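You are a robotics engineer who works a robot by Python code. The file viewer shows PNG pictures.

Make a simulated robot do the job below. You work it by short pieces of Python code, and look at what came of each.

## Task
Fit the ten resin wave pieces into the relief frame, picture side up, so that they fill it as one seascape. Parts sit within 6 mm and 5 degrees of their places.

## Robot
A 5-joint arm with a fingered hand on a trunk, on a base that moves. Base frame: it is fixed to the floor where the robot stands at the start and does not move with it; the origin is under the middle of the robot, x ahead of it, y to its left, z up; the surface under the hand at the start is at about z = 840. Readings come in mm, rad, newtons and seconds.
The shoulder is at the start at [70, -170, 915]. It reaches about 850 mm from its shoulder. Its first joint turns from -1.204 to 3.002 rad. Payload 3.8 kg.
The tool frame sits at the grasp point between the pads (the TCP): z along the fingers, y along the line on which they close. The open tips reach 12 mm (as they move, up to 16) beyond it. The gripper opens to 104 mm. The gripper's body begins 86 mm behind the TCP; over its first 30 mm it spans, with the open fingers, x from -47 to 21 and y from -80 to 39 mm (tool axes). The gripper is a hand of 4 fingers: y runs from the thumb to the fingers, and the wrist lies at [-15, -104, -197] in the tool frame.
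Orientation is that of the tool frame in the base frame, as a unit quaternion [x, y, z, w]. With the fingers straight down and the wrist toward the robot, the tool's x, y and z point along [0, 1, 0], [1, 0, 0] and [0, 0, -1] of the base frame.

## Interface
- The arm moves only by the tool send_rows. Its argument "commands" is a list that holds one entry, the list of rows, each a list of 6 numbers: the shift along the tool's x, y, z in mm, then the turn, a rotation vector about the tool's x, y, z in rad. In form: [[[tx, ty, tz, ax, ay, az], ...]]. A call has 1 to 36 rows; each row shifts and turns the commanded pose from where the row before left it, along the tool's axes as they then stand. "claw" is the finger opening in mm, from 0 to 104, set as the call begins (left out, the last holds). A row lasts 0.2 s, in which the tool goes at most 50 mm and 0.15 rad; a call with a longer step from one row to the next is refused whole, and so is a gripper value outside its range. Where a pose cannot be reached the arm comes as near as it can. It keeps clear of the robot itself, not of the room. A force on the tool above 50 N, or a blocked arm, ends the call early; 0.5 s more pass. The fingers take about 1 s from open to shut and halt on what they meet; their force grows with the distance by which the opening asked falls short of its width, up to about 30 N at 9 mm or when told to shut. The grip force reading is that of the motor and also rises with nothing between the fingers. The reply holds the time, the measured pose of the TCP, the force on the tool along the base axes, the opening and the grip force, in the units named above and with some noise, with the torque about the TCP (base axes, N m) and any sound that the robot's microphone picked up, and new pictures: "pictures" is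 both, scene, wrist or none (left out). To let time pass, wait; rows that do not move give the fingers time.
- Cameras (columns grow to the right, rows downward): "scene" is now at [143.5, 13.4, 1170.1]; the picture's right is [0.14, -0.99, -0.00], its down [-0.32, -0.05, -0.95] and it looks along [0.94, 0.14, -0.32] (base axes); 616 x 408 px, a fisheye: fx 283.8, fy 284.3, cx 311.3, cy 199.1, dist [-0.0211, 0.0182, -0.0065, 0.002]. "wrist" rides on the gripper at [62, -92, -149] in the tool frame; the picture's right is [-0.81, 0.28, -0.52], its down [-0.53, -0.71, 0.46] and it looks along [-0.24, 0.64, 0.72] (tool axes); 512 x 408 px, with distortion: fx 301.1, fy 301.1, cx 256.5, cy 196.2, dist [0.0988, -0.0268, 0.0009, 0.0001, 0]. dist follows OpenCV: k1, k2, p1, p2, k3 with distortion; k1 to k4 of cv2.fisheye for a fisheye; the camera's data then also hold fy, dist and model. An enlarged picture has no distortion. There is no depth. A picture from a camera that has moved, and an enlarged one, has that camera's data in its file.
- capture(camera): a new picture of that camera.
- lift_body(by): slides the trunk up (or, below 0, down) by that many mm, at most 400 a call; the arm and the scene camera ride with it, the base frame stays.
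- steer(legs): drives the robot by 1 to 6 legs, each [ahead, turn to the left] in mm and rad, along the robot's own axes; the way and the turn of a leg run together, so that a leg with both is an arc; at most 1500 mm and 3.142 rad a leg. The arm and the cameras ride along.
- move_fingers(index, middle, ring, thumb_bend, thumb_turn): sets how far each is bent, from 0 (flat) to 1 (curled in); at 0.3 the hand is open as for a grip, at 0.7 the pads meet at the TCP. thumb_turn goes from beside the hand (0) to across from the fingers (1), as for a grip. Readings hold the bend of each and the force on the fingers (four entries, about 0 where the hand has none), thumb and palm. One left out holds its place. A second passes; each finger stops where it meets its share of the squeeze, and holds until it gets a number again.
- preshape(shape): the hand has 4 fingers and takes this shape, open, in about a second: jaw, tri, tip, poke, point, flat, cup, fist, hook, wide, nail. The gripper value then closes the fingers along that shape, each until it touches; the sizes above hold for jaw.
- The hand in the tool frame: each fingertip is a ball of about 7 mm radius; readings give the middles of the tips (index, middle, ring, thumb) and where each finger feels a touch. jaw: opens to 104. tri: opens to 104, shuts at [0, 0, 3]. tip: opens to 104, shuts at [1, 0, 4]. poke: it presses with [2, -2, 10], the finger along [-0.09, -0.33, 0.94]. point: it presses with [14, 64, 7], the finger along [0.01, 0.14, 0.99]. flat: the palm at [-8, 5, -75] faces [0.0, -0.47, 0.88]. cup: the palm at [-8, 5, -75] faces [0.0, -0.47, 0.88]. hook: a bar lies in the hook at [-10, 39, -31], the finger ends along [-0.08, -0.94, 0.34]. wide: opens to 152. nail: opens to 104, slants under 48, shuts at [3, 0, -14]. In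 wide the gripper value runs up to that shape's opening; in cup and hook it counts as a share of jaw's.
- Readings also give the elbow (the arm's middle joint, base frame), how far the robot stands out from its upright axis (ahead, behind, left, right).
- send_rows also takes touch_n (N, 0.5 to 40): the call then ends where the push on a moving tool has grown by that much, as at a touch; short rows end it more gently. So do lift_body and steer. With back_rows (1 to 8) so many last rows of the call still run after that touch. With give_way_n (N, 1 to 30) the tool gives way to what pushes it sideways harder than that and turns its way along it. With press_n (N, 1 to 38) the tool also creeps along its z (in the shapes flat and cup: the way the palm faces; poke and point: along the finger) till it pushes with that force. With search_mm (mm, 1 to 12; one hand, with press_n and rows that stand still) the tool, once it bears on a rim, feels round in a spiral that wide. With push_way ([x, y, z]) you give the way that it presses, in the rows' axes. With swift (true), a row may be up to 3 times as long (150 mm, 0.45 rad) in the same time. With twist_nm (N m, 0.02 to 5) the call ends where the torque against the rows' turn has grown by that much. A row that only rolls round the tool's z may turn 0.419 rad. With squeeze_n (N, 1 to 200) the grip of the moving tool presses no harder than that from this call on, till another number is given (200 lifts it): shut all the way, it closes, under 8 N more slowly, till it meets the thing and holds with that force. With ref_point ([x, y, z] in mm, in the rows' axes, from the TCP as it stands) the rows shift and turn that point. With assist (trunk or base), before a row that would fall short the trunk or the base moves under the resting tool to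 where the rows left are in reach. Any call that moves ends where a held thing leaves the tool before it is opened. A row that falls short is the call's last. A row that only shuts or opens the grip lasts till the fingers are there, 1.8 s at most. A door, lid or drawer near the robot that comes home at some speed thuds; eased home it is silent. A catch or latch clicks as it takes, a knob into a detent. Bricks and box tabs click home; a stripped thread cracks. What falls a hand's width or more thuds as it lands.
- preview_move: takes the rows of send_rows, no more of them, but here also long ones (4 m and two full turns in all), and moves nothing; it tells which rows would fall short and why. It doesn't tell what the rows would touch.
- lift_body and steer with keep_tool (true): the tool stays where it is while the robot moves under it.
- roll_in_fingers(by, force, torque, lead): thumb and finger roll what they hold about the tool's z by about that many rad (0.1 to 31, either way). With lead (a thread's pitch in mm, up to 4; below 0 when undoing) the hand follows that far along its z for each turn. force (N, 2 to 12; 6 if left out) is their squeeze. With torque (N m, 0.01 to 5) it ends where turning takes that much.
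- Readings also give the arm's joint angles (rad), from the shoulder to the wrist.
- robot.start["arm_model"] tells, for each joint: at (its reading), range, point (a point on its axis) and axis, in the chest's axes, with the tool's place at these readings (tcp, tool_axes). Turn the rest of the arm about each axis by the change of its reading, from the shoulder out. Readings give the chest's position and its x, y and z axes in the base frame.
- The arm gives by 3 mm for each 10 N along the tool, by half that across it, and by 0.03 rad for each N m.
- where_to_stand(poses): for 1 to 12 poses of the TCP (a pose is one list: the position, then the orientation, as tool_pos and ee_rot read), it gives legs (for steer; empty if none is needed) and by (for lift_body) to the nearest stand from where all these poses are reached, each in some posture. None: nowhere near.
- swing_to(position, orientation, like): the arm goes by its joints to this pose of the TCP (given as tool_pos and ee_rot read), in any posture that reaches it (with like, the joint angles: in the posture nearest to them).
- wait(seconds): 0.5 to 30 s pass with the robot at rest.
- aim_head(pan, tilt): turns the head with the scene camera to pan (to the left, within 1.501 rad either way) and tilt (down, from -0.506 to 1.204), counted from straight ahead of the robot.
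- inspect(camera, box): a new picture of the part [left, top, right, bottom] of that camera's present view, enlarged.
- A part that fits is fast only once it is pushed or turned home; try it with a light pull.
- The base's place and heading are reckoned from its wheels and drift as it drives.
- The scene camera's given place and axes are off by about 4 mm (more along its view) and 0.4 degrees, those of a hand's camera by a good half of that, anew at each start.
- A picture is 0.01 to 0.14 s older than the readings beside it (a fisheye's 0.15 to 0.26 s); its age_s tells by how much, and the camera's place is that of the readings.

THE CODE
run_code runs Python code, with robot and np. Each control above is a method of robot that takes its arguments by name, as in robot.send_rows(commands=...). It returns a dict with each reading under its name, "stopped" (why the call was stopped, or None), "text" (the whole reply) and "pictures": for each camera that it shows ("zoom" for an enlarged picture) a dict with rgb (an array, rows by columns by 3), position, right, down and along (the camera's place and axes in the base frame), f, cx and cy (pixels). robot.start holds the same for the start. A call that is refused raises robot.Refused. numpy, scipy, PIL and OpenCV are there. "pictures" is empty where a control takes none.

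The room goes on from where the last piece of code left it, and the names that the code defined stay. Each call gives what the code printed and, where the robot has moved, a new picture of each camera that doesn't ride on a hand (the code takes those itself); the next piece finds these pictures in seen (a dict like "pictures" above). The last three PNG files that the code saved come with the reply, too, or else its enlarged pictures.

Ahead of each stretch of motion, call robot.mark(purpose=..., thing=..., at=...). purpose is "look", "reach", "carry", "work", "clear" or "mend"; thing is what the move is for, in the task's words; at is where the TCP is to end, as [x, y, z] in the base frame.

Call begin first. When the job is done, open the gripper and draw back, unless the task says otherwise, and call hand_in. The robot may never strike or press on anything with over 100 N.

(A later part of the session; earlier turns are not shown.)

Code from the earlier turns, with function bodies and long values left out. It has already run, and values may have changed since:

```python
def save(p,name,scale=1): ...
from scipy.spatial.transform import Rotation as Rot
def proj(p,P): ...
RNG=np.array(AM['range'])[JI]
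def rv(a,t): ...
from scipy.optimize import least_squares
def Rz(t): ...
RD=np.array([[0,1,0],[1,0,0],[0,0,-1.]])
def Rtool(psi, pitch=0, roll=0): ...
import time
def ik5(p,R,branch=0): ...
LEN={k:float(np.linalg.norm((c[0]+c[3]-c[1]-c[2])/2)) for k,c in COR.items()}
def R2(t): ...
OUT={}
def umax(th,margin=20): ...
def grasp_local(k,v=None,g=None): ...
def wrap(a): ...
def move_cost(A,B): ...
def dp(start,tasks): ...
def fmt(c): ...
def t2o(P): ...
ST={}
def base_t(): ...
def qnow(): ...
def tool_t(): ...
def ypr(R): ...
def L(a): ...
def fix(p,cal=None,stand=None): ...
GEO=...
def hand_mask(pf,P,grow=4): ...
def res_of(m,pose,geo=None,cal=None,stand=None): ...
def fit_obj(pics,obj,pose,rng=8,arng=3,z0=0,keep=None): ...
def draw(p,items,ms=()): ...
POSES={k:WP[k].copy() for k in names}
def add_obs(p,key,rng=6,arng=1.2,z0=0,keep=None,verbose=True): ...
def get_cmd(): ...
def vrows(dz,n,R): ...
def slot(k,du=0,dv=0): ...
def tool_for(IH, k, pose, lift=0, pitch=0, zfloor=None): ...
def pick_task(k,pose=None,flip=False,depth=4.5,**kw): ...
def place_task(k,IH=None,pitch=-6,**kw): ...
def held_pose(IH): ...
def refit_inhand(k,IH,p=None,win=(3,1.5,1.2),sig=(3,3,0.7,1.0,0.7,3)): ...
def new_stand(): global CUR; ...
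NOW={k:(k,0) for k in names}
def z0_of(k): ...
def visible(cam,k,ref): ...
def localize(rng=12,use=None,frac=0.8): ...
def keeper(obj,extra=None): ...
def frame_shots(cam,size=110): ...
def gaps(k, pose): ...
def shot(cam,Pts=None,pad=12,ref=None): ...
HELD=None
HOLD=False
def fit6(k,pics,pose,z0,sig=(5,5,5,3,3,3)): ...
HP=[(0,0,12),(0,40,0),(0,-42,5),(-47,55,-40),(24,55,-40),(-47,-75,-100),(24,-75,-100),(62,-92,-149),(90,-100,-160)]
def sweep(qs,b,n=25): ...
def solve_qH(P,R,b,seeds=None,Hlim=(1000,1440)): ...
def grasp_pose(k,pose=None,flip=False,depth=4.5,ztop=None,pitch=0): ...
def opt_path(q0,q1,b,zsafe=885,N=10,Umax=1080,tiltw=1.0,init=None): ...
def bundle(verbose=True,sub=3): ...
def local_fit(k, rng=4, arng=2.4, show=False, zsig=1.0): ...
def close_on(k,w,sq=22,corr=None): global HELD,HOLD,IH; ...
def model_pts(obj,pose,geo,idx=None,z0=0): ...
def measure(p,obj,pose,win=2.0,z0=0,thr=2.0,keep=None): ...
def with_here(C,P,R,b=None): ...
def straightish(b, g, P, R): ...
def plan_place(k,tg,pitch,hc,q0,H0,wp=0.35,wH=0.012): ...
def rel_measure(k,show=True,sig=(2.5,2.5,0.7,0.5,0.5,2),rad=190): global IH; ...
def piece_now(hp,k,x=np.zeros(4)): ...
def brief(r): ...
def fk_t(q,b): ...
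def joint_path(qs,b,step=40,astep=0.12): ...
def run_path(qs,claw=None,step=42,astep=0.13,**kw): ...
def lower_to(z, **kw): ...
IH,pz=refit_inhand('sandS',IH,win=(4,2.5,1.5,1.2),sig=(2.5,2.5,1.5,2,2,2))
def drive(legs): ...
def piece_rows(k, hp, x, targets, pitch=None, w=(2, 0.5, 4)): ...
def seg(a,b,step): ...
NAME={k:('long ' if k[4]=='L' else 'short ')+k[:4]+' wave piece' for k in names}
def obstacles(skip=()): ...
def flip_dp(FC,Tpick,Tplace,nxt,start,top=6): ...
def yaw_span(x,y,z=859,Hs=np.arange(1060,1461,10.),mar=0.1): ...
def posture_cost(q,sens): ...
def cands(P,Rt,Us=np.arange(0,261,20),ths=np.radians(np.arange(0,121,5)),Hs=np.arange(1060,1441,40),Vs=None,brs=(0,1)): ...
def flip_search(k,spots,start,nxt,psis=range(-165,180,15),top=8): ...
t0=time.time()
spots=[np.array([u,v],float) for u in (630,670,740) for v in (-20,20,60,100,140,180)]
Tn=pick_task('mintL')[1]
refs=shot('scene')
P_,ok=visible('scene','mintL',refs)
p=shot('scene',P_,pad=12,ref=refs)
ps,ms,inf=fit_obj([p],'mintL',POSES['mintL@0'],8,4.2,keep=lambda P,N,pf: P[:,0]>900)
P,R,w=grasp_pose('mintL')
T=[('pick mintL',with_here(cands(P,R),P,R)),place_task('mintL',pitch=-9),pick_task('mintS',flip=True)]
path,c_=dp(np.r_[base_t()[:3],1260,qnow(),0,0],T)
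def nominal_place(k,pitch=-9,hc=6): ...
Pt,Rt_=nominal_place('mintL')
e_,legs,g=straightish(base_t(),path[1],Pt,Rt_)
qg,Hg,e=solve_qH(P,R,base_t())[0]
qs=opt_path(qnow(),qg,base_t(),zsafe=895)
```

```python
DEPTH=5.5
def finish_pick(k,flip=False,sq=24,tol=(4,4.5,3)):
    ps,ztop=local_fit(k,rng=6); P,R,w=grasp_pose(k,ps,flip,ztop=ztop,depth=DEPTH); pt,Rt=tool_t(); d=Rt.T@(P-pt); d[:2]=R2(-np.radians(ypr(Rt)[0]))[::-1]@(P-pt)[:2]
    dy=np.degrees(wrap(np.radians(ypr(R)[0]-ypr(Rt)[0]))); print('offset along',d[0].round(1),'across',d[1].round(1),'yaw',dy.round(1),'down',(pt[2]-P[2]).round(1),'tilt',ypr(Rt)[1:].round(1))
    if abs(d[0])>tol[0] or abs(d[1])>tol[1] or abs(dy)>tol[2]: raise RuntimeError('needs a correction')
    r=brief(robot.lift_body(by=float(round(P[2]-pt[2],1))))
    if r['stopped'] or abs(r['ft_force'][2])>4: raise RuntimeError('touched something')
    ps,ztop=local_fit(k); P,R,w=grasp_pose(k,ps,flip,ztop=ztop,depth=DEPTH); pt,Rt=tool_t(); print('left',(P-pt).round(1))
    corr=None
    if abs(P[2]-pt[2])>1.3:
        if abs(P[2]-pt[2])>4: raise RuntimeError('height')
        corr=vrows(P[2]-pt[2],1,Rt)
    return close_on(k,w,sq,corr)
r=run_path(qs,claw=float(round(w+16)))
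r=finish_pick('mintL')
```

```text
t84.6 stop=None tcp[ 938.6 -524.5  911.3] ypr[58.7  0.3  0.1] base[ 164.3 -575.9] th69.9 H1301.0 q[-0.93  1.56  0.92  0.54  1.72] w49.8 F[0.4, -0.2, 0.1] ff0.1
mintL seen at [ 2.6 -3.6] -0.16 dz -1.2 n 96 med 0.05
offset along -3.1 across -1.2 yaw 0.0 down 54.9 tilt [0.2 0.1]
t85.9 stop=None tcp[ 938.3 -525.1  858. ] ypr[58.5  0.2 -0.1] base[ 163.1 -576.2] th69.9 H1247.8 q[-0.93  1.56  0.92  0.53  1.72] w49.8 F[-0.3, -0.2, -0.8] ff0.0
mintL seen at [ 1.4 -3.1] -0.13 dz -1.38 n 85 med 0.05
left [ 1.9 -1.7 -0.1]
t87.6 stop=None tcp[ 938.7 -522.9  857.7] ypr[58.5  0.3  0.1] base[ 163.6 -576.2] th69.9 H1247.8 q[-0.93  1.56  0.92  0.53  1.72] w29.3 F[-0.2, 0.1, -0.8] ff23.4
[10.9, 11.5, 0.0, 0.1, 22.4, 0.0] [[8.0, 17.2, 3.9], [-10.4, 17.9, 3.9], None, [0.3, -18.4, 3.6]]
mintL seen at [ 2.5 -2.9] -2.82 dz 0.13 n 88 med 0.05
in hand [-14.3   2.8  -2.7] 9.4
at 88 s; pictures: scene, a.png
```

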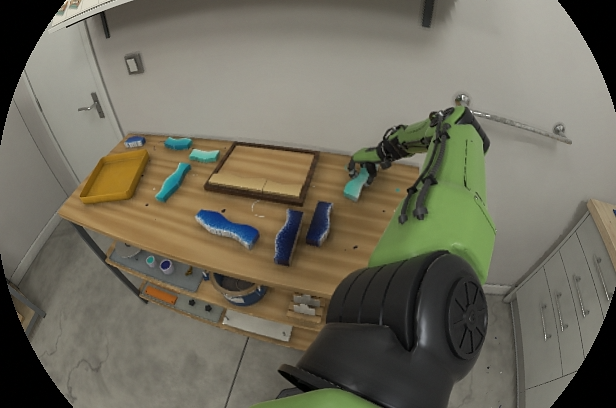

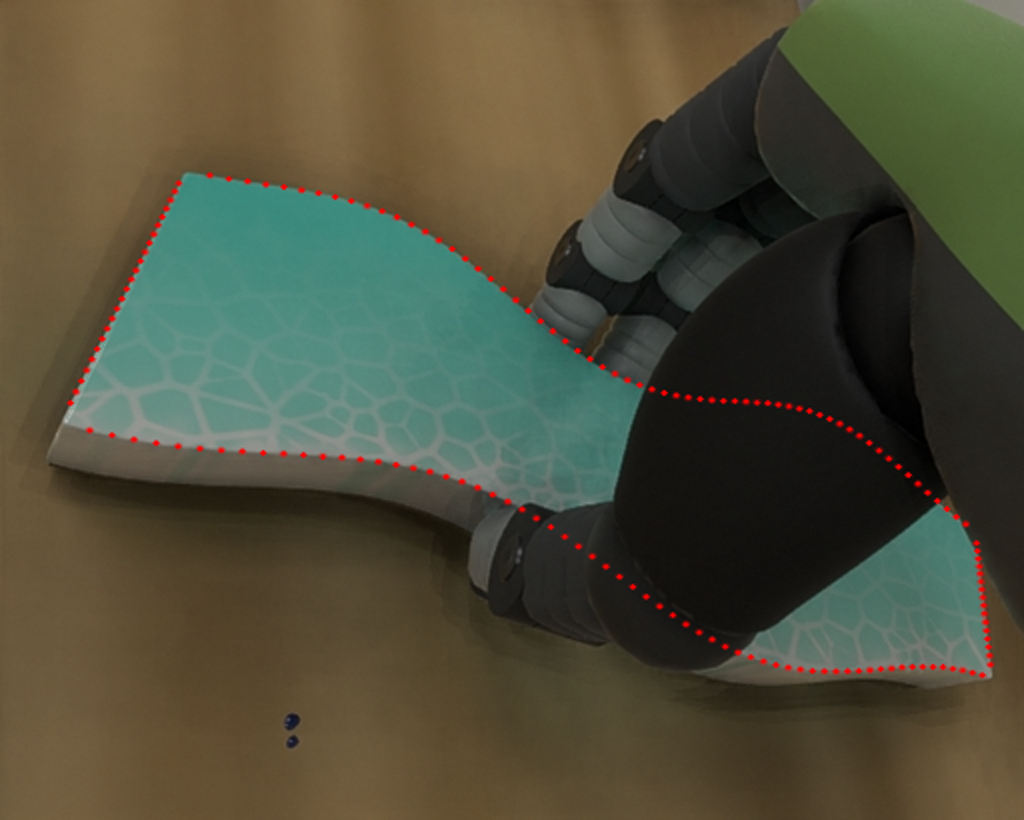

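```python
Pt,Rt_=tool_for(IH,'mintL',slot('mintL',3),6,-9)
robot.mark(purpose='carry',thing=NAME['mintL'],at=L(t2o(Pt)))
r=brief(robot.lift_body(by=80)); print(r['finger forces'],r['touch'])
IH,pz=refit_inhand('mintL',IH,win=(4,2.5,1.5,1.2),sig=(2.5,2.5,1.5,2,2,3)); print(IH[1].round(1))
def scene_survey(skip=()):
    refs=shot('scene')
    for k in NOW:
        if k in skip: continue
        P_,ok=visible('scene',k,refs)
        if ok.mean()>0.55 and (NOW[k][1] or '@' in NOW[k][0]): add_obs(shot('scene',P_,pad=8,ref=refs),NOW[k][0],rng=2.1,arng=0.6,z0=z0_of(k),keep=keeper(k))
    frame_shots('scene',30)
def report():
    for k in NOW:
        if NOW[k][1]: print(k,(POSES[NOW[k][0]]-slot(k))[:2].round(1),np.degrees(POSES[NOW[k][0]][2]).round(1),gaps(k,POSES[NOW[k][0]]))
new_stand(); pics=localize(rng=4,use=['mintS','tealL','tealS','blueL','navyL']); scene_survey(); bundle(); report()
for H0 in (1220,1260,1300): q,Hf=plan_place('mintL',slot('mintL',3),-9,6,g[4:9],H0,wH=0.05)
save(draw(pz,[('mintL',held_pose(IH))]),'a.png')
```

```text
t89.1 stop=None tcp[ 938.9 -524.9  937.4] ypr[58.9 -0.1  0.1] base[ 164.4 -576.2] th69.9 H1325.9 q[-0.94  1.57  0.91  0.55  1.73] w28.7 F[0.3, 0.1, -2.2] ff24.0
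[10.5, 12.2, 0.0, 0.0, 22.7, 0.0] [[7.9, 16.5, 3.7], [-10.8, 17.5, 3.4], None, [-0.8, -17.8, 3.2]]
in hand change [-0.18 -0.36  0.08  0.97 -0.19  1.56] n 85 med 0.06
[-15.    3.4  -2.2]
  mintS [-1.2 -2.1] -0.01 (117, 0.08)
  tealL [-0.9 -1.9] -0.05 (159, 0.13)
  tealS [-1.2 -2.1] -0.01 (123, 0.08)
  blueL [-0.8 -1.6] -0.03 (173, 0.07)
  navyL [-1.  -1.5] -0.02 (149, 0.12)
corr [-1.  -1.8] -0.02
scene 6 sandL@1 [-0.1  0.8] 0.08 (169, 0.11)
scene 6 sandS@1 [ 0.5 -0.7] 0.2 (123, 0.01)
chi2 647 n 3543 prior 49.4
scene [ 0.27  2.21  4.5  -0.11  0.19  0.05] [1.22 0.73 1.81 0.02 0.07 0.07]
wrist [-0.5  -0.33 -1.2  -0.14  0.03 -0.08] [0.66 0.7  0.9  0.06 0.06 0.08]
zt=840.045(0.74) sand=18.273(0.15) mint=21.470(0.19) teal=24.364(0.19) blue=27.077(0.20) navy=30.172(0.19) frame=23.061(0.21) su=0.988(0.00) sv=0.989(0.00) fu=226.400(0.44) fv=300.900(0.55) rim=13.515(0.12) floor=15.235(0.17)
stand 5.68 [ 0.1 -9.7] frame [ 927.7 -201.7   -0. ]
sandL [0.2 0. ] 0.1 {'near': 0.1, 'left': 0.7, 'sandS': 1.0}
sandS [-0.3  0. ] 0.1 {'near': -0.4, 'right': 0.6, 'sandL': 1.0}
place q [ 0.81  0.64  0.9  -1.56  0.96] H 1219.8 left-over [0.01 0.24 0.  ]
place q [ 0.81  0.62  0.78 -1.45  0.97] H 1257.4 left-over [0.07 1.23 0.01]
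place q [ 0.84  0.6   0.62 -1.33  0.96] H 1287.3 left-over [0.21 2.9  0.02]
at 89 s; pictures: scene, a.png
```

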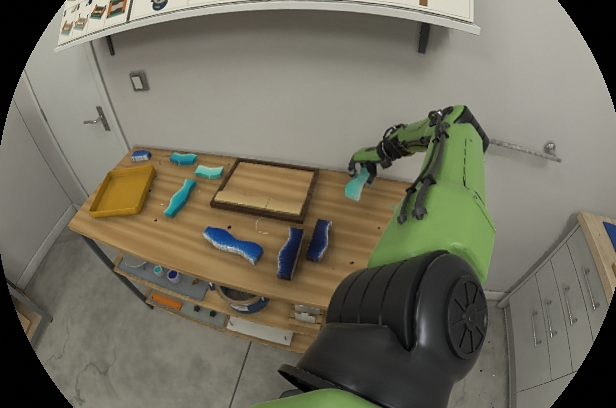

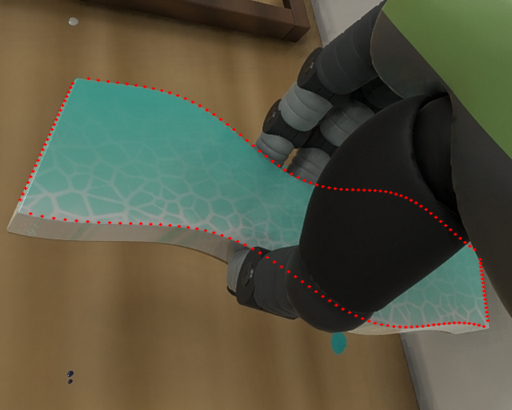

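```python
def hand_pts():
    pts=np.array(HP,float)
    if HELD:
        o=np.c_[OUT[HELD][::6],np.zeros(len(OUT[HELD][::6]))]; pts=np.r_[pts,o@IH[0].T+IH[1],(o-[0,0,GEO[HELD[:4]]])@IH[0].T+IH[1]]
    return pts
def opt_path(q0,q1,b,zsafe=890,N=10,Umax=1078,tiltw=1.0):
    hp=hand_pts()
    def f(x):
        qs=np.r_[[q0],x.reshape(-1,5),[q1]]; ps=[];o=[]
        for q in qs:
            p,R,J=fk_t(q,b); ps.append(p); pts=p+hp@R.T
            o+= [max(0,zsafe-pts[:,2].min())*2,max(0,pts[:,0].max()-Umax)*2,max(0,J[3,2]-1330)*(J[3,0]>780),tiltw*25*np.arccos(np.clip(-R[2,2],-1,1))**2,max(0,960-J[2,2])]
        ps=np.array(ps); m=np.minimum(qs-RNG[:,0],RNG[:,1]-qs)[1:-1]
        return np.r_[o,(np.diff(qs,2,axis=0)*250).ravel(),(np.diff(qs,axis=0)*60).ravel(),(np.diff(ps,axis=0)*0.25).ravel(),(np.diff(ps,2,axis=0)*0.6).ravel(),(np.clip(0.1-m,0,None)*500).ravel()]
    return np.r_[[q0],least_squares(f,np.linspace(q0,q1,N+2)[1:-1].ravel(),max_nfev=40).x.reshape(-1,5),[q1]]
def check_path(qs,b,zmin=None,Umax=1085):
    hp=hand_pts(); ps=joint_path(qs,b,step=15,astep=0.05); pts=np.array([p+hp@R.T for p,R in ps]); z=pts[...,2].min(); U_=pts[...,0].max()
    tilt=max(np.degrees(np.arccos(-R[2,2])) for p,R in ps); print(f'path: lowest {z:.0f}, farthest {U_:.0f}, tilt {tilt:.0f}')
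    if U_>Umax or (zmin is not None and z<zmin): raise RuntimeError('path not clear')
def to_hover(k,tg,q0,H0,pitch=-9,hc=6.5,zsafe=892,above=22,wH=0.05):
    q,Hf=plan_place(k,tg,pitch,hc,q0,H0,wH=wH); b=base_t()
    qs=opt_path(qnow(),q,b,zsafe=zsafe); check_path(qs,b,zsafe-5)
    run_path(qs); r=brief(robot.lift_body(by=float(round(Hf+above-base_t()[3],1))))
    if abs(r['ft_force'][2]+1.5)>3.5: raise RuntimeError('touched something')
    return rel_measure(k)
x,hp=to_hover('mintL',slot('mintL',3.5,1.2),g[4:9],1260)
print(slot('mintL',3.5,1.2),gaps('mintL',slot('mintL',3.5,1.2)))
```

```text
place q [ 0.82  0.62  0.76 -1.44  0.96] H 1256.7 left-over [0.09 1.56 0.01]
path: lowest 891, farthest 1076, tilt 27
t93.4 stop=None tcp[ 887.7 -240.5  949.5] ypr[-10.9 -10.2  -2.7] base[ 163.7 -575.8] th69.9 H1326.9 q[ 0.82  0.62  0.76 -1.44  0.96] w27.8 F[0.1, -1.1, -2.0] ff24.3
t94.6 stop=None tcp[ 885.9 -240.6  901.5] ypr[-10.9 -10.1  -2.6] base[ 164.7 -575.8] th69.9 H1277.4 q[ 0.82  0.62  0.76 -1.44  0.96] w27.8 F[0.0, -0.1, -2.2] ff23.9
in hand change [ 0.8   0.43 -0.12  0.15  0.15  1.39] n 80 med 0.08
surroundings offset [-0.24 -0.94 -0.03 -0.53] sd [0.06 0.14 0.05 0.11] [('frame', 54, 0.28), ('frame', 9, 0.5), ('frame', 9, 0.67), ('sandL', 49, 0.06), ('sandL', 13, 0.09), ('sandS', 56, 0.32)]
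piece [ 884.55 -253.27    1.72] height 27.7 pitch -10.7 roll 0.7 {'right': 3.6, 'sandL': (0.6, 2.7), 'sandS': (2.9, 6.9)}
[ 884.49543185 -255.62963322    0.        ] {'right': 1.7, 'sandL': (2.9, 3.8), 'sandS': (3.6, 4.1)}
at 95 s; pictures: scene, a.png
```

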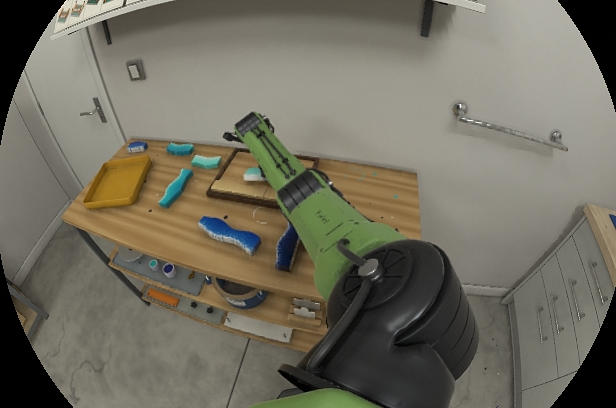

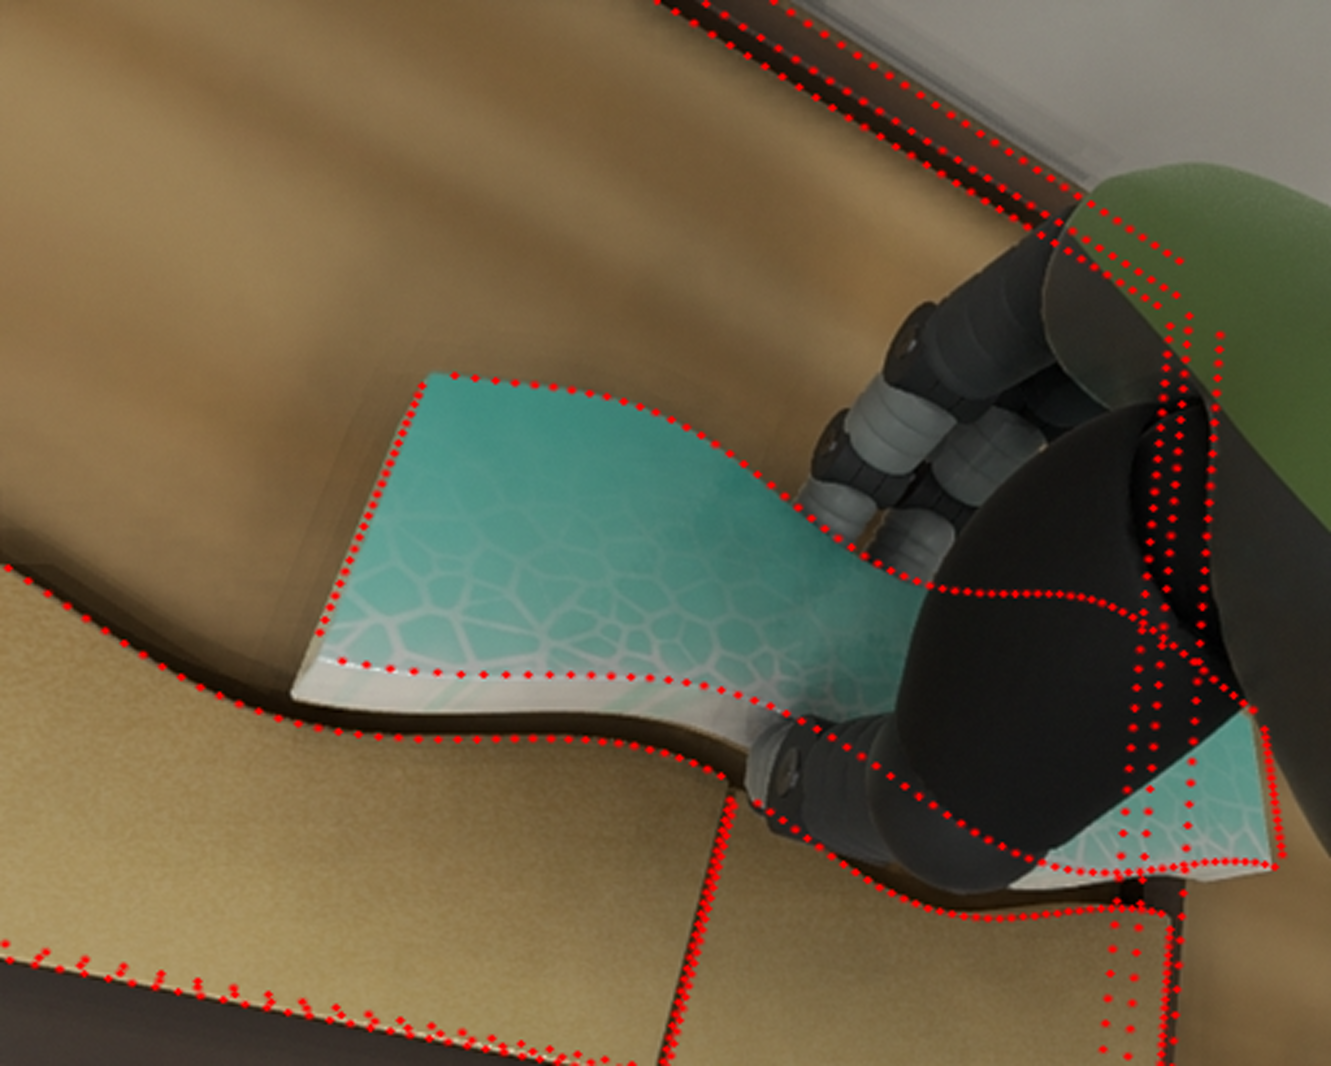

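```python
def refit_inhand(k,IH,p=None,win=(3.5,2.5,1.5,1.0),sig=(3,3,1.2,2,2,3)):
    hp=held_pose(IH); ref=shot('wrist'); P_=model_pts(k,hp,GEO)[0]; pf=fix(ref); ok=~hand_mask(pf,P_); uv=proj(pf,P_); pics=[]
    side=(P_-tool_t()[0])@tool_t()[1][:,0]>-25
    for sel in (ok&side,ok&~side):
        if sel.sum()>=5: pics.append(shot('wrist',P_[sel],pad=14,ref=ref))
    hp=held_pose(IH); x=np.zeros(6)
    def P_(x): return (hp[0]@Rot.from_rotvec(np.radians(x[3:])).as_matrix(),hp[1]+hp[0]@x[:3])
    for w_ in win:
        ms=[m for m in (measure(p_,k,P_(x),w_) for p_ in pics) if m]
        s_=least_squares(lambda x: np.r_[np.concatenate([np.tanh(res_of(m,P_(x))/(w_/2))*(w_/2)/0.4 for m in ms]),x/sig],x); x=s_.x
    pt,Rt=tool_t(); R_,t_=P_(x)
    print('in hand change',x.round(2),'sd',np.sqrt(np.diag(np.linalg.inv(s_.jac.T@s_.jac))).round(2),[(len(m['idx']),float(np.percentile(np.abs(res_of(m,P_(x))),75).round(2))) for m in ms])
    return (Rt.T@R_,Rt.T@(t_-pt)),pics[0]
_rel=rel_measure
def rel_measure(k,show=True,sig=(2.5,2.5,1.0,1.2,1.2,2),rad=190): return _rel(k,show,sig,rad)
x,hp=rel_measure('mintL')
```

```text
in hand change [-0.02 -0.43 -0.84  1.41  0.46  0.3 ] sd [0.13 0.09 0.29 0.24 0.46 0.14] [(65, 0.1), (19, 0.12)]
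surroundings offset [-0.24 -1.06 -0.03 -0.58] sd [0.06 0.13 0.05 0.11] [('frame', 52, 0.23), ('frame', 9, 0.46), ('frame', 9, 0.61), ('sandL', 46, 0.05), ('sandL', 13, 0.11), ('sandS', 56, 0.26)]
piece [ 884.2  -253.05    2.03] height 27.0 pitch -11.2 roll 2.2 {'right': 3.7, 'sandL': (-0.3, 2.1), 'sandS': (2.5, 7.0)}
at 95 s; pictures: a.png
```

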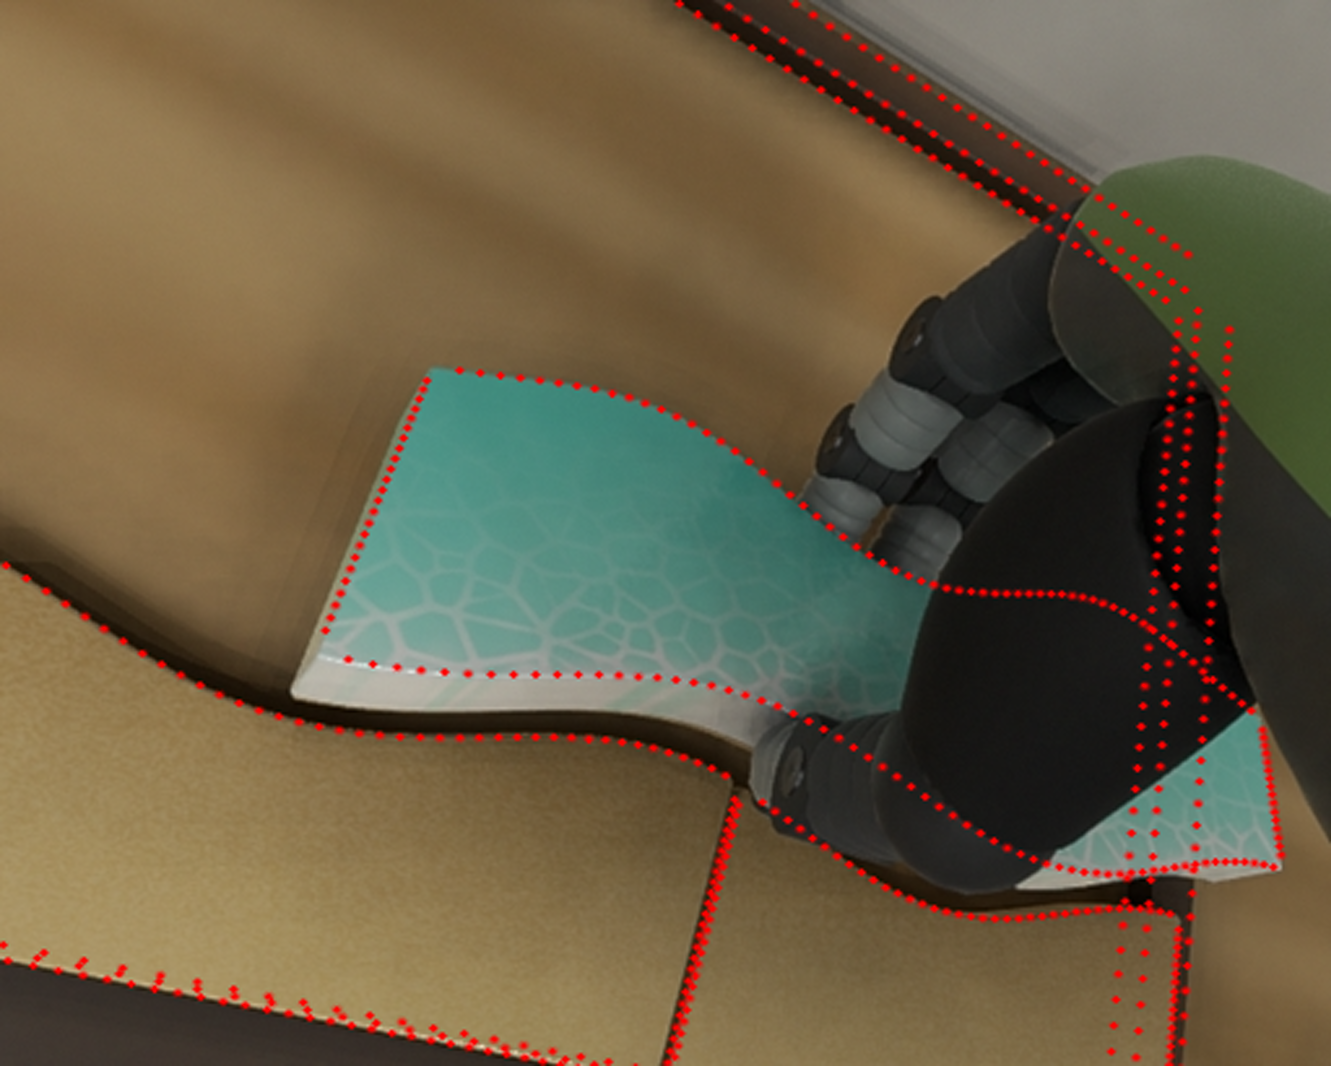

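```python
def cur_of(k,hp,x): pn=piece_now(hp,k,x); return np.r_[pn[0][:2],np.radians(pn[0][2]),pn[1]]
def descend_rows(k,hp,x,tg,hend=3.0,pitch=-9,hmid=None):
    cur=cur_of(k,hp,x); hmid=max(cur[3]-6,22) if hmid is None else hmid
    A=np.r_[tg,hmid]; B=np.r_[tg,10.5]; C=np.r_[tg,hend]
    return piece_rows(k,hp,x,seg(cur,A,3)+seg(A,B,4)+seg(B,C,1.5),pitch=pitch)
rows=descend_rows('mintL',hp,x,slot('mintL',3.8,1.5),hmid=24); print(len(rows)); print(robot.preview_move(commands=[rows])['text'].split('\n')[0])
```

```text
left-over turn [1.38 6.05 0.12]
11
every row is in reach
at 95 s; pictures: scene
```

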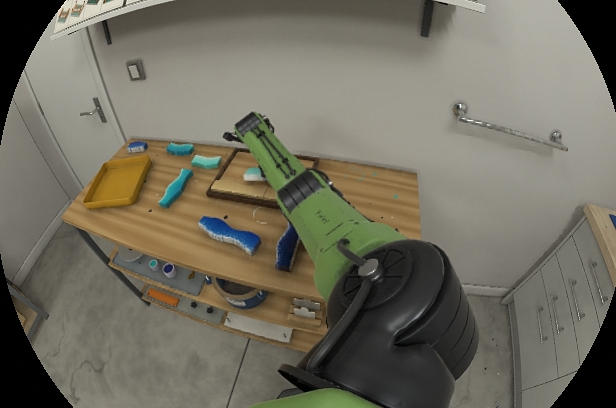

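```python
WAX=None
def solve_q(P,R,b,q0,w=(1,0.5,3),freeH=0):
    Y=R[:,1].copy(); Y[2]=0; Y/=np.linalg.norm(Y)
    if HELD: Y=(R@IH[0])[:,0].copy(); Y[2]=0; Y/=np.linalg.norm(Y)
    A=np.stack([Y,np.cross([0,0,1],Y),[0,0,1]])
    def f(x):
        bb=np.array(b,float).copy()
        if freeH: bb[3]+=x[5]*100
        p,R_,_=fk_t(x[:5],bb); e=A@Rot.from_matrix(R_@R.T).as_rotvec()
        return np.r_[(p-P)*10,np.degrees(e)*w,x[5]*100*freeH if freeH else x[5]]
    s_=least_squares(f,np.r_[np.clip(q0,RNG[:,0]+1e-6,RNG[:,1]-1e-6),0],bounds=(np.r_[RNG[:,0],-5],np.r_[RNG[:,1],5]))
    bb=np.array(b,float).copy(); bb[3]+=s_.x[5]*100 if freeH else 0
    p,R_,_=fk_t(s_.x[:5],bb); return s_.x[:5],p,R_,bb[3],np.degrees(A@Rot.from_matrix(R_@R.T).as_rotvec())
rows=descend_rows('mintL',hp,x,slot('mintL',4.2,1.5),hmid=24,hend=3.5)
r=brief(robot.send_rows(commands=[rows],touch_n=3)); print(r.get('touch'),r['finger forces'])
x,hp=rel_measure('mintL')
```

```text
left-over turn [2.68 4.69 0.22]
t97.6 stop=stopped in row 11: the force on the tool changed by as much as was asked; the commanded pose now lies on the row's line, as far along as the tool got tcp[ 888.9 -242.   877.9] ypr[-12.4 -12.7  -2.7] base[ 164.7 -575.7] th69.9 H1277.4 q[ 0.89  0.61  0.58 -1.35  0.96] w27.3 F[0.7, 0.2, -0.5] ff23.6
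[[8.9, 16.4, 3.5], [-9.7, 17.9, 3.5], None, [0.0, -18.4, 3.0]] [10.8, 12.0, 0.0, 0.0, 22.1, 0.0]
in hand change [-0.69  0.55 -0.54 -0.2   0.93 -1.88] sd [0.14 0.1  0.31 0.26 0.45 0.15] [(64, 0.19), (19, 0.24)]
surroundings offset [ 0.38  1.18 -0.15  0.94] sd [0.09 0.13 0.07 0.11] [('frame', 30, 0.05), ('frame', 8, 0.34), ('sandL', 51, 0.16), ('sandL', 19, 0.1), ('sandS', 35, 0.09)]
piece [ 882.9  -256.67   -1.26] height 2.3 pitch -14.7 roll 2.1 {'right': 0.3, 'sandL': (1.8, 3.8), 'sandS': (-0.0, 2.5)}
at 98 s; pictures: scene, a.png
```

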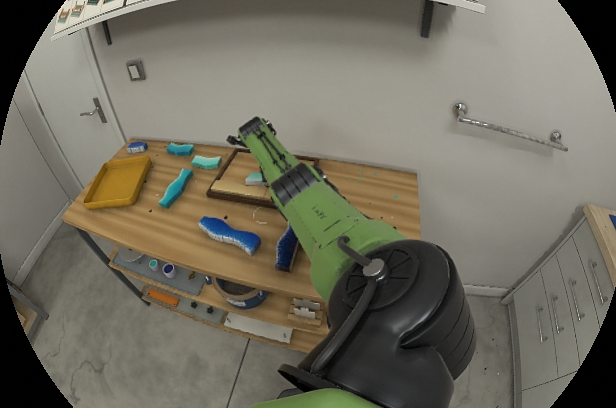

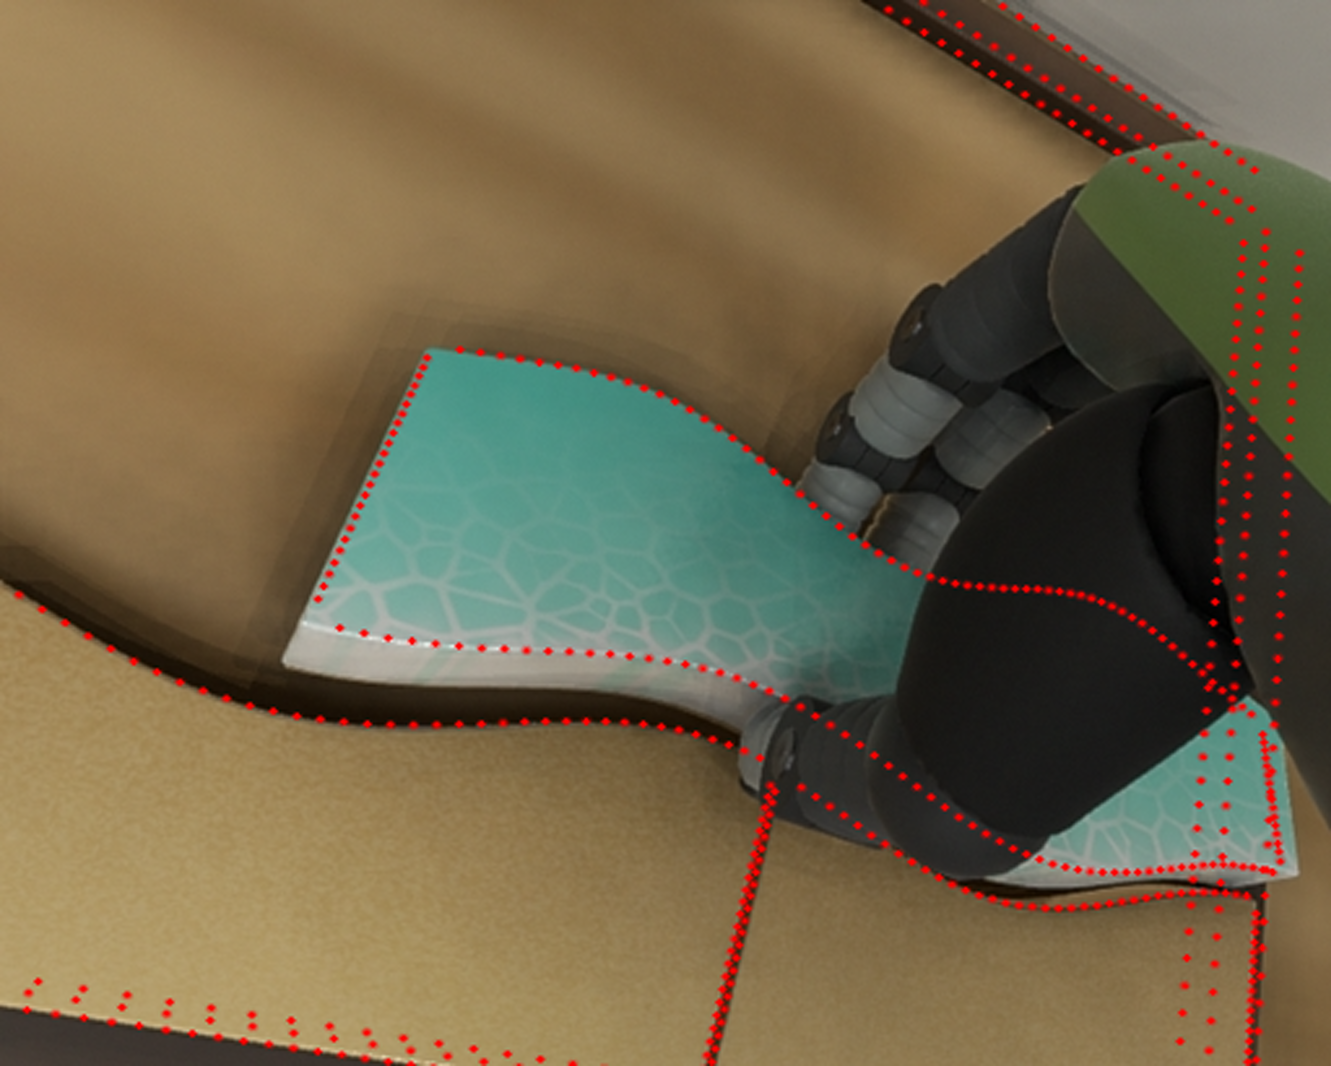

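```python
def low_points(k,hp,x):
    o=OUT[k]*[GEO['su'],GEO['sv']]; B=np.c_[o,np.full(len(o),-GEO[k[:4]])]@hp[0].T+hp[1]-np.r_[x[:2],GEO['zt']+GEO['floor']+x[3]]; F=POSES['frame']
    for nm,i in (('far-left',0),('far-right',59),('near-right',60),('near-left',119),('lowest',B[:,2].argmin())): print('  ',nm,'h %.1f'%B[i,2],'gap right %.1f left %.1f far %.1f'%(B[i,1]-F[1]+GEO['fv']/2,F[1]+GEO['fv']/2-B[i,1],F[0]+GEO['fu']/2-B[i,0]))
IH,_=refit_inhand('mintL',IH,win=(7,5,3.5,2.5,1.5,1.0),sig=(3,3,2,3,3,3))
x,hp=rel_measure('mintL'); low_points('mintL',hp,x)
```

```text
in hand change [-5.31  0.44  4.14 -0.88 -8.5   0.52] sd [0.16 0.13 0.44 0.42 1.07 0.19] [(56, 0.3), (19, 0.48)]
in hand change [-0.59 -0.11  0.82  0.63 -0.33  0.41] sd [0.13 0.11 0.27 0.21 0.59 0.08] [(55, 0.32), (21, 0.42)]
surroundings offset [ 0.38  1.23 -0.23  1.06] sd [0.12 0.13 0.09 0.12] [('frame', 29, 0.11), ('frame', 8, 0.3), ('sandL', 38, 0.05), ('sandL', 13, 0.1), ('sandS', 21, 0.05), ('sandS', 11, 0.68)]
piece [ 881.57 -256.62   -0.51] height 7.8 pitch -5.9 roll 2.0 {'right': 0.5, 'sandL': (0.3, 1.2), 'sandS': (-0.1, 1.0)}
   far-left h 9.2 gap right 188.1 left 112.8 far 139.9
   far-right h 2.9 gap right 0.5 left 300.4 far 144.6
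   near-right h 6.3 gap right 1.0 left 299.9 far 177.2
   near-left h 13.9 gap right 188.7 left 112.2 far 186.3
   lowest h 2.9 gap right 0.5 left 300.4 far 144.6
at 98 s; pictures: a.png
```

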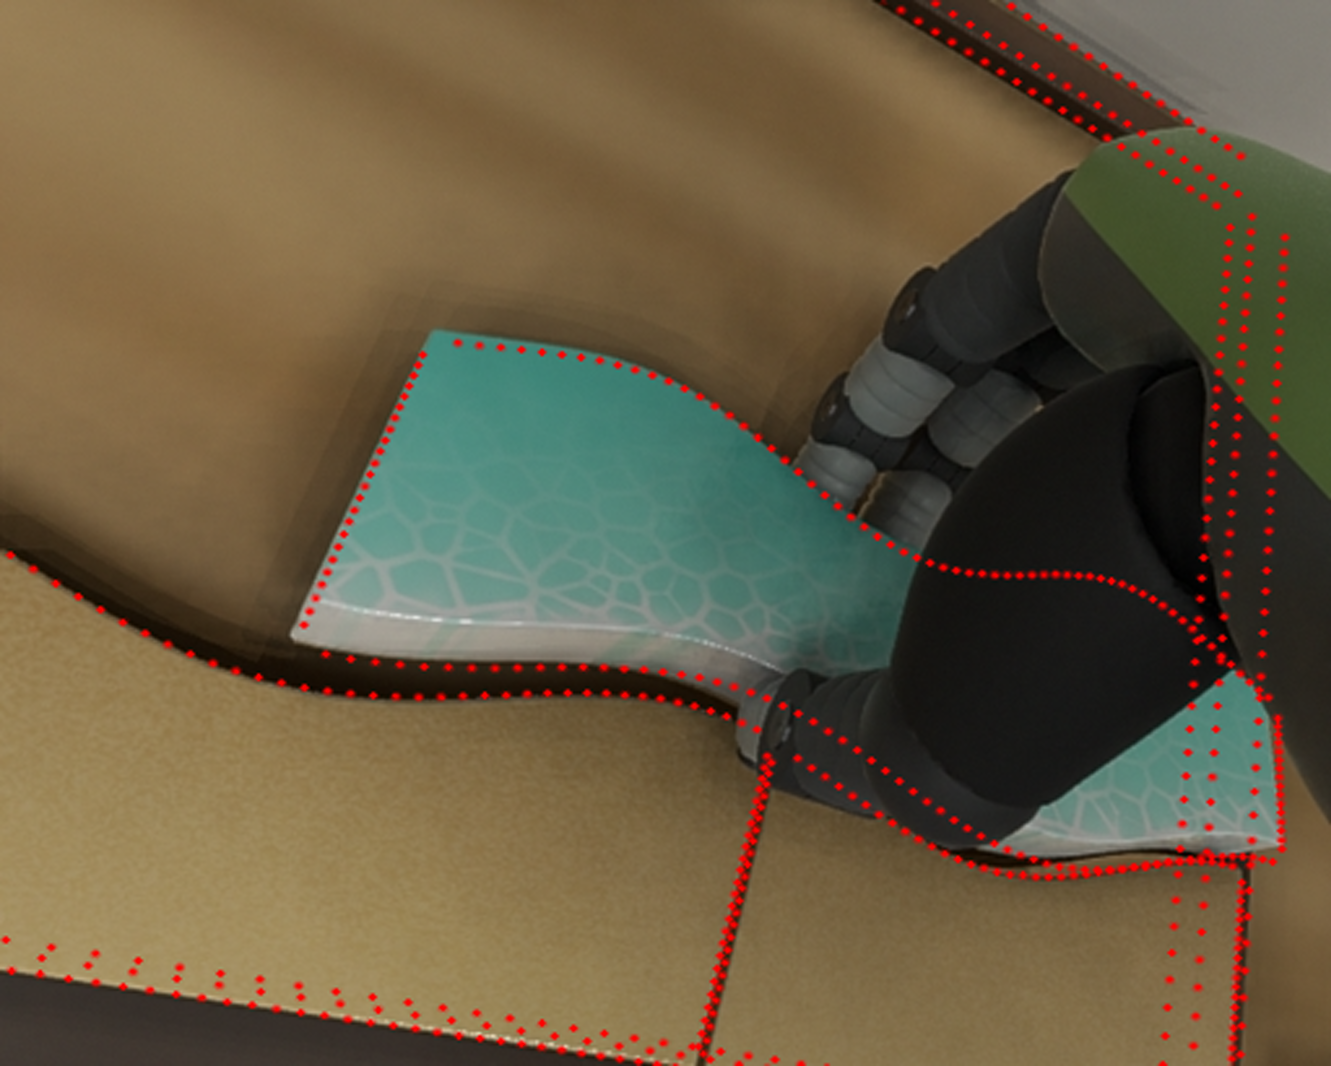

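```python
def refit_inhand(k,IH,p=None,win=None,sig=(3,3,1.2,2,1.2,3),starts=None):
    hp=held_pose(IH); ref=shot('wrist'); P0=model_pts(k,hp,GEO)[0]; pf=fix(ref); ok=~hand_mask(pf,P0); pics=[]
    side=(P0-tool_t()[0])@tool_t()[1][:,0]>-25
    for sel in (ok&side,ok&~side):
        if sel.sum()>=5: pics.append(shot('wrist',P0[sel],pad=16,ref=ref))
    hp=held_pose(IH)
    def P_(x): return (hp[0]@Rot.from_rotvec(np.radians(x[3:])).as_matrix(),hp[1]+hp[0]@x[:3])
    best=None
    for rol,yw in starts or [(a,b) for a in (0,-1.7,1.7,-3.4,3.4) for b in (0,-1.5,1.5)]:
        x=np.array([0,0,0,rol,0,yw],float)
        for w_ in (2.2,1.5,1.0):
            ms=[m for m in (measure(p_,k,P_(x),w_) for p_ in pics) if m]
            s_=least_squares(lambda x: np.r_[np.concatenate([np.tanh(res_of(m,P_(x))/(w_/2))*(w_/2)/0.4 for m in ms]),x/sig],x,max_nfev=12); x=s_.x
        sc=sum((np.exp(-(res_of(m,P_(x))/0.35)**2)*np.minimum(m['g'],6)/6).sum() for m in ms)-0.7*((x/sig)**2).sum()
        if best is None or sc>best[0]: best=(sc,x,ms,s_)
    sc,x,ms,s_=best; pt,Rt=tool_t(); R_,t_=P_(x)
    print('in hand change',x.round(2),'sd',np.sqrt(np.diag(np.linalg.inv(s_.jac.T@s_.jac))).round(2),'score',round(sc),[(len(m['idx']),float(np.percentile(np.abs(res_of(m,P_(x))),75).round(2))) for m in ms])
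    return (Rt.T@R_,Rt.T@(t_-pt)),pics[0]
def rel_measure(k,show=True,sig=(2.5,2.5,1.0,1.8,1.0,2),rad=190): return _rel(k,show,sig,rad)
IH=(RD.T@Rz(np.radians(11.5))@rv(np.array([1.,0,0]),np.radians(0.5)),np.array([-14.8,3.4,-1.8]))
x,hp=rel_measure('mintL'); low_points('mintL',hp,x)
```

```text
in hand change [-0.19  0.98  0.11 -0.47  0.26 -1.19] sd [0.15 0.08 0.31 0.24 0.41 0.14] score 76 [(66, 0.1), (21, 0.08)]
surroundings offset [ 0.36  1.18 -0.16  0.95] sd [0.1  0.13 0.08 0.11] [('frame', 30, 0.07), ('frame', 8, 0.35), ('sandL', 51, 0.16), ('sandL', 19, 0.1), ('sandS', 34, 0.05)]
piece [ 883.47 -256.91   -1.82] height 3.4 pitch -13.4 roll -0.3 {'right': -0.1, 'sandL': (2.6, 5.3), 'sandS': (-0.4, 3.2)}
   far-left h -1.2 gap right 187.5 left 113.4 far 136.8
   far-right h 0.1 gap right -0.1 left 301.0 far 144.7
   near-right h 7.6 gap right 1.0 left 299.9 far 176.5
   near-left h 9.6 gap right 189.0 left 111.9 far 182.2
   lowest h -3.3 gap right 152.2 left 148.7 far 128.5
at 98 s; pictures: a.png
```

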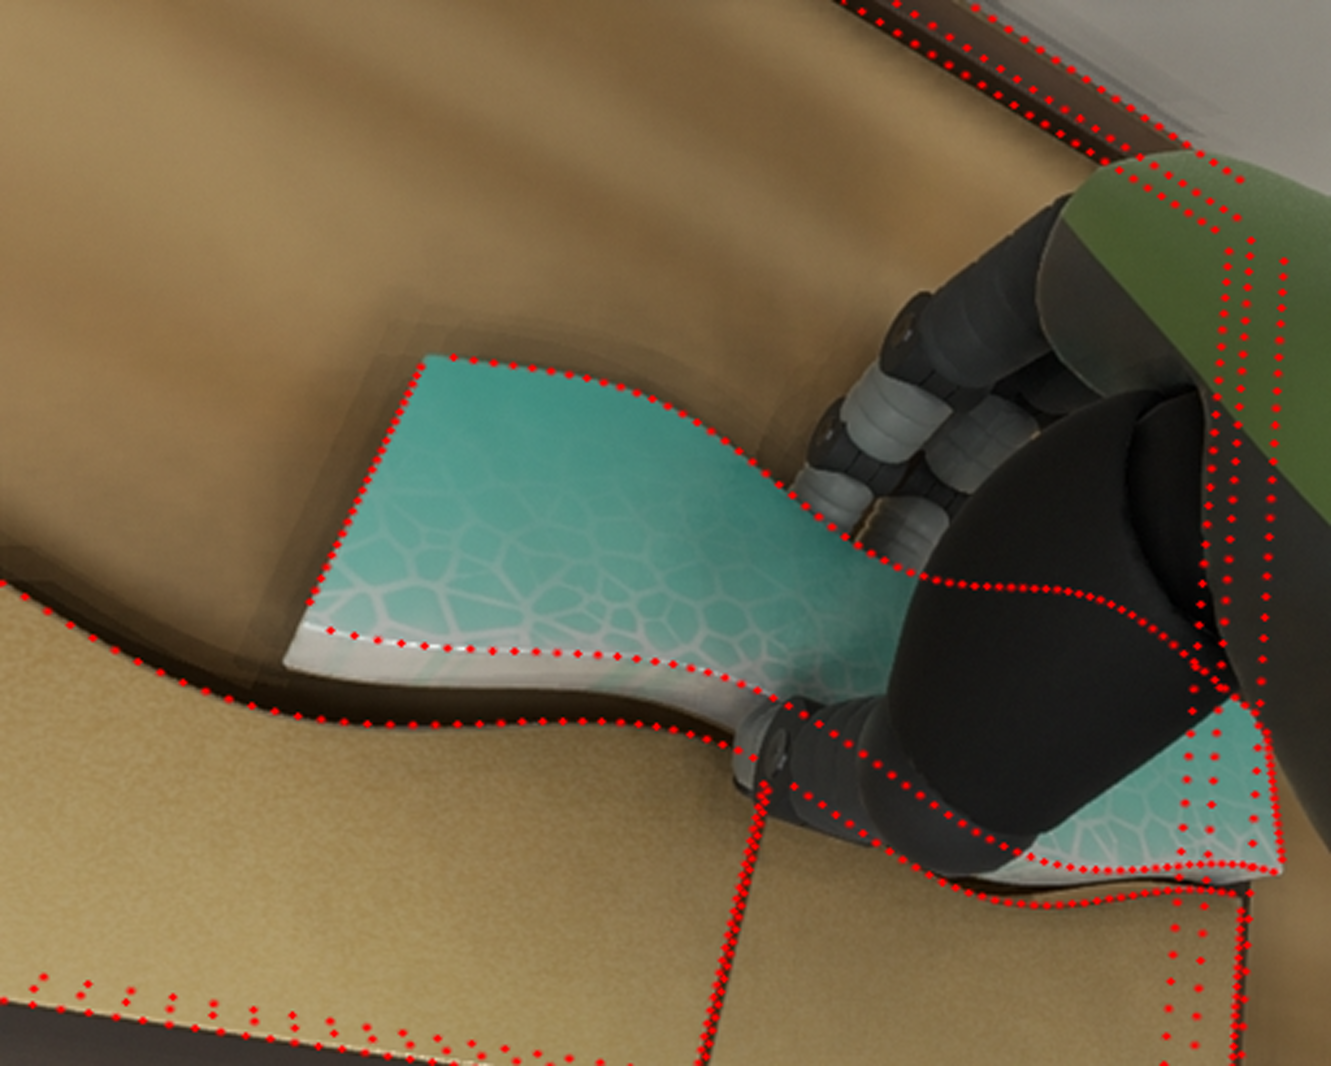

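```python
def fit_placed(k,rng=4,arng=2.4):
    ref=shot('wrist'); key=NOW[k][0]; P_,ok=visible('wrist',k,ref); side=(P_-tool_t()[0])@tool_t()[1][:,0]>-25
    pics=[shot('wrist',P_[s_],pad=16,ref=ref) for s_ in (ok&side,ok&~side) if s_.sum()>=5]
    ps,ms,inf=fit_obj(pics,k,POSES[key],rng,arng,GEO['floor'],keep=keeper(k)); POSES[key]=ps
    x6,sd,md=fit6(k,pics,ps,GEO['floor']); print(k,(ps-slot(k))[:2].round(1),np.degrees(ps[2]).round(2),inf,gaps(k,ps),'\n  6dof',x6.round(2),'sd',sd.round(2))
    save(shot('wrist',np.r_[P_,P_+[-40,25,0]],pad=14,ref=ref),'a.png',2.4)
def release(k,hp,x,openby=13,up=0.6):
    global HELD,HOLD
    pn=piece_now(hp,k,x)[0]; pc,Rc=get_cmd()
    r=brief(robot.send_rows(commands=[vrows(up,1,Rc)+[[0]*6]*2],claw=float(round(ST['gripper_width']+openby))))
    HELD=None; HOLD=False; key=k+'@%d'%(1+sum(a.startswith(k+'@') for a in POSES)); POSES[key]=np.r_[pn[:2]+x[:2],np.radians(pn[2]+x[2])]; NOW[k]=(key,1)
    fit_placed(k); pt,Rt=tool_t(); print('tips',(pt+np.array(ST['fingertips'])[[0,1,3]]@Rt.T).round(1).tolist(),'top',round(GEO['zt']+GEO['floor']+GEO[k[:4]],1))
release('mintL',hp,x)
```

```text
t99.0 stop=None tcp[ 888.4 -242.6  879.5] ypr[-12.4 -12.7  -2.7] base[ 164.5 -575.9] th69.9 H1277.4 q[ 0.88  0.61  0.58 -1.35  0.96] w39.5 F[-0.7, -0.4, -0.6] ff0.0
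mintL [5.3 0.9] -2.57 (71, 0.11) {'right': 0.7, 'sandL': (5.3, 9.3), 'sandS': (1.2, 6.0)} 
  6dof [ 0.09  0.14  0.19 -0.29  0.4  -0.02] sd [0.15 0.06 0.5  0.32 0.64 0.16]
tips [[914.5, -238.5, 871.4], [910.1, -256.0, 871.4], [860.2, -235.7, 884.8]] top 876.7
at 99 s; pictures: scene, a.png
```

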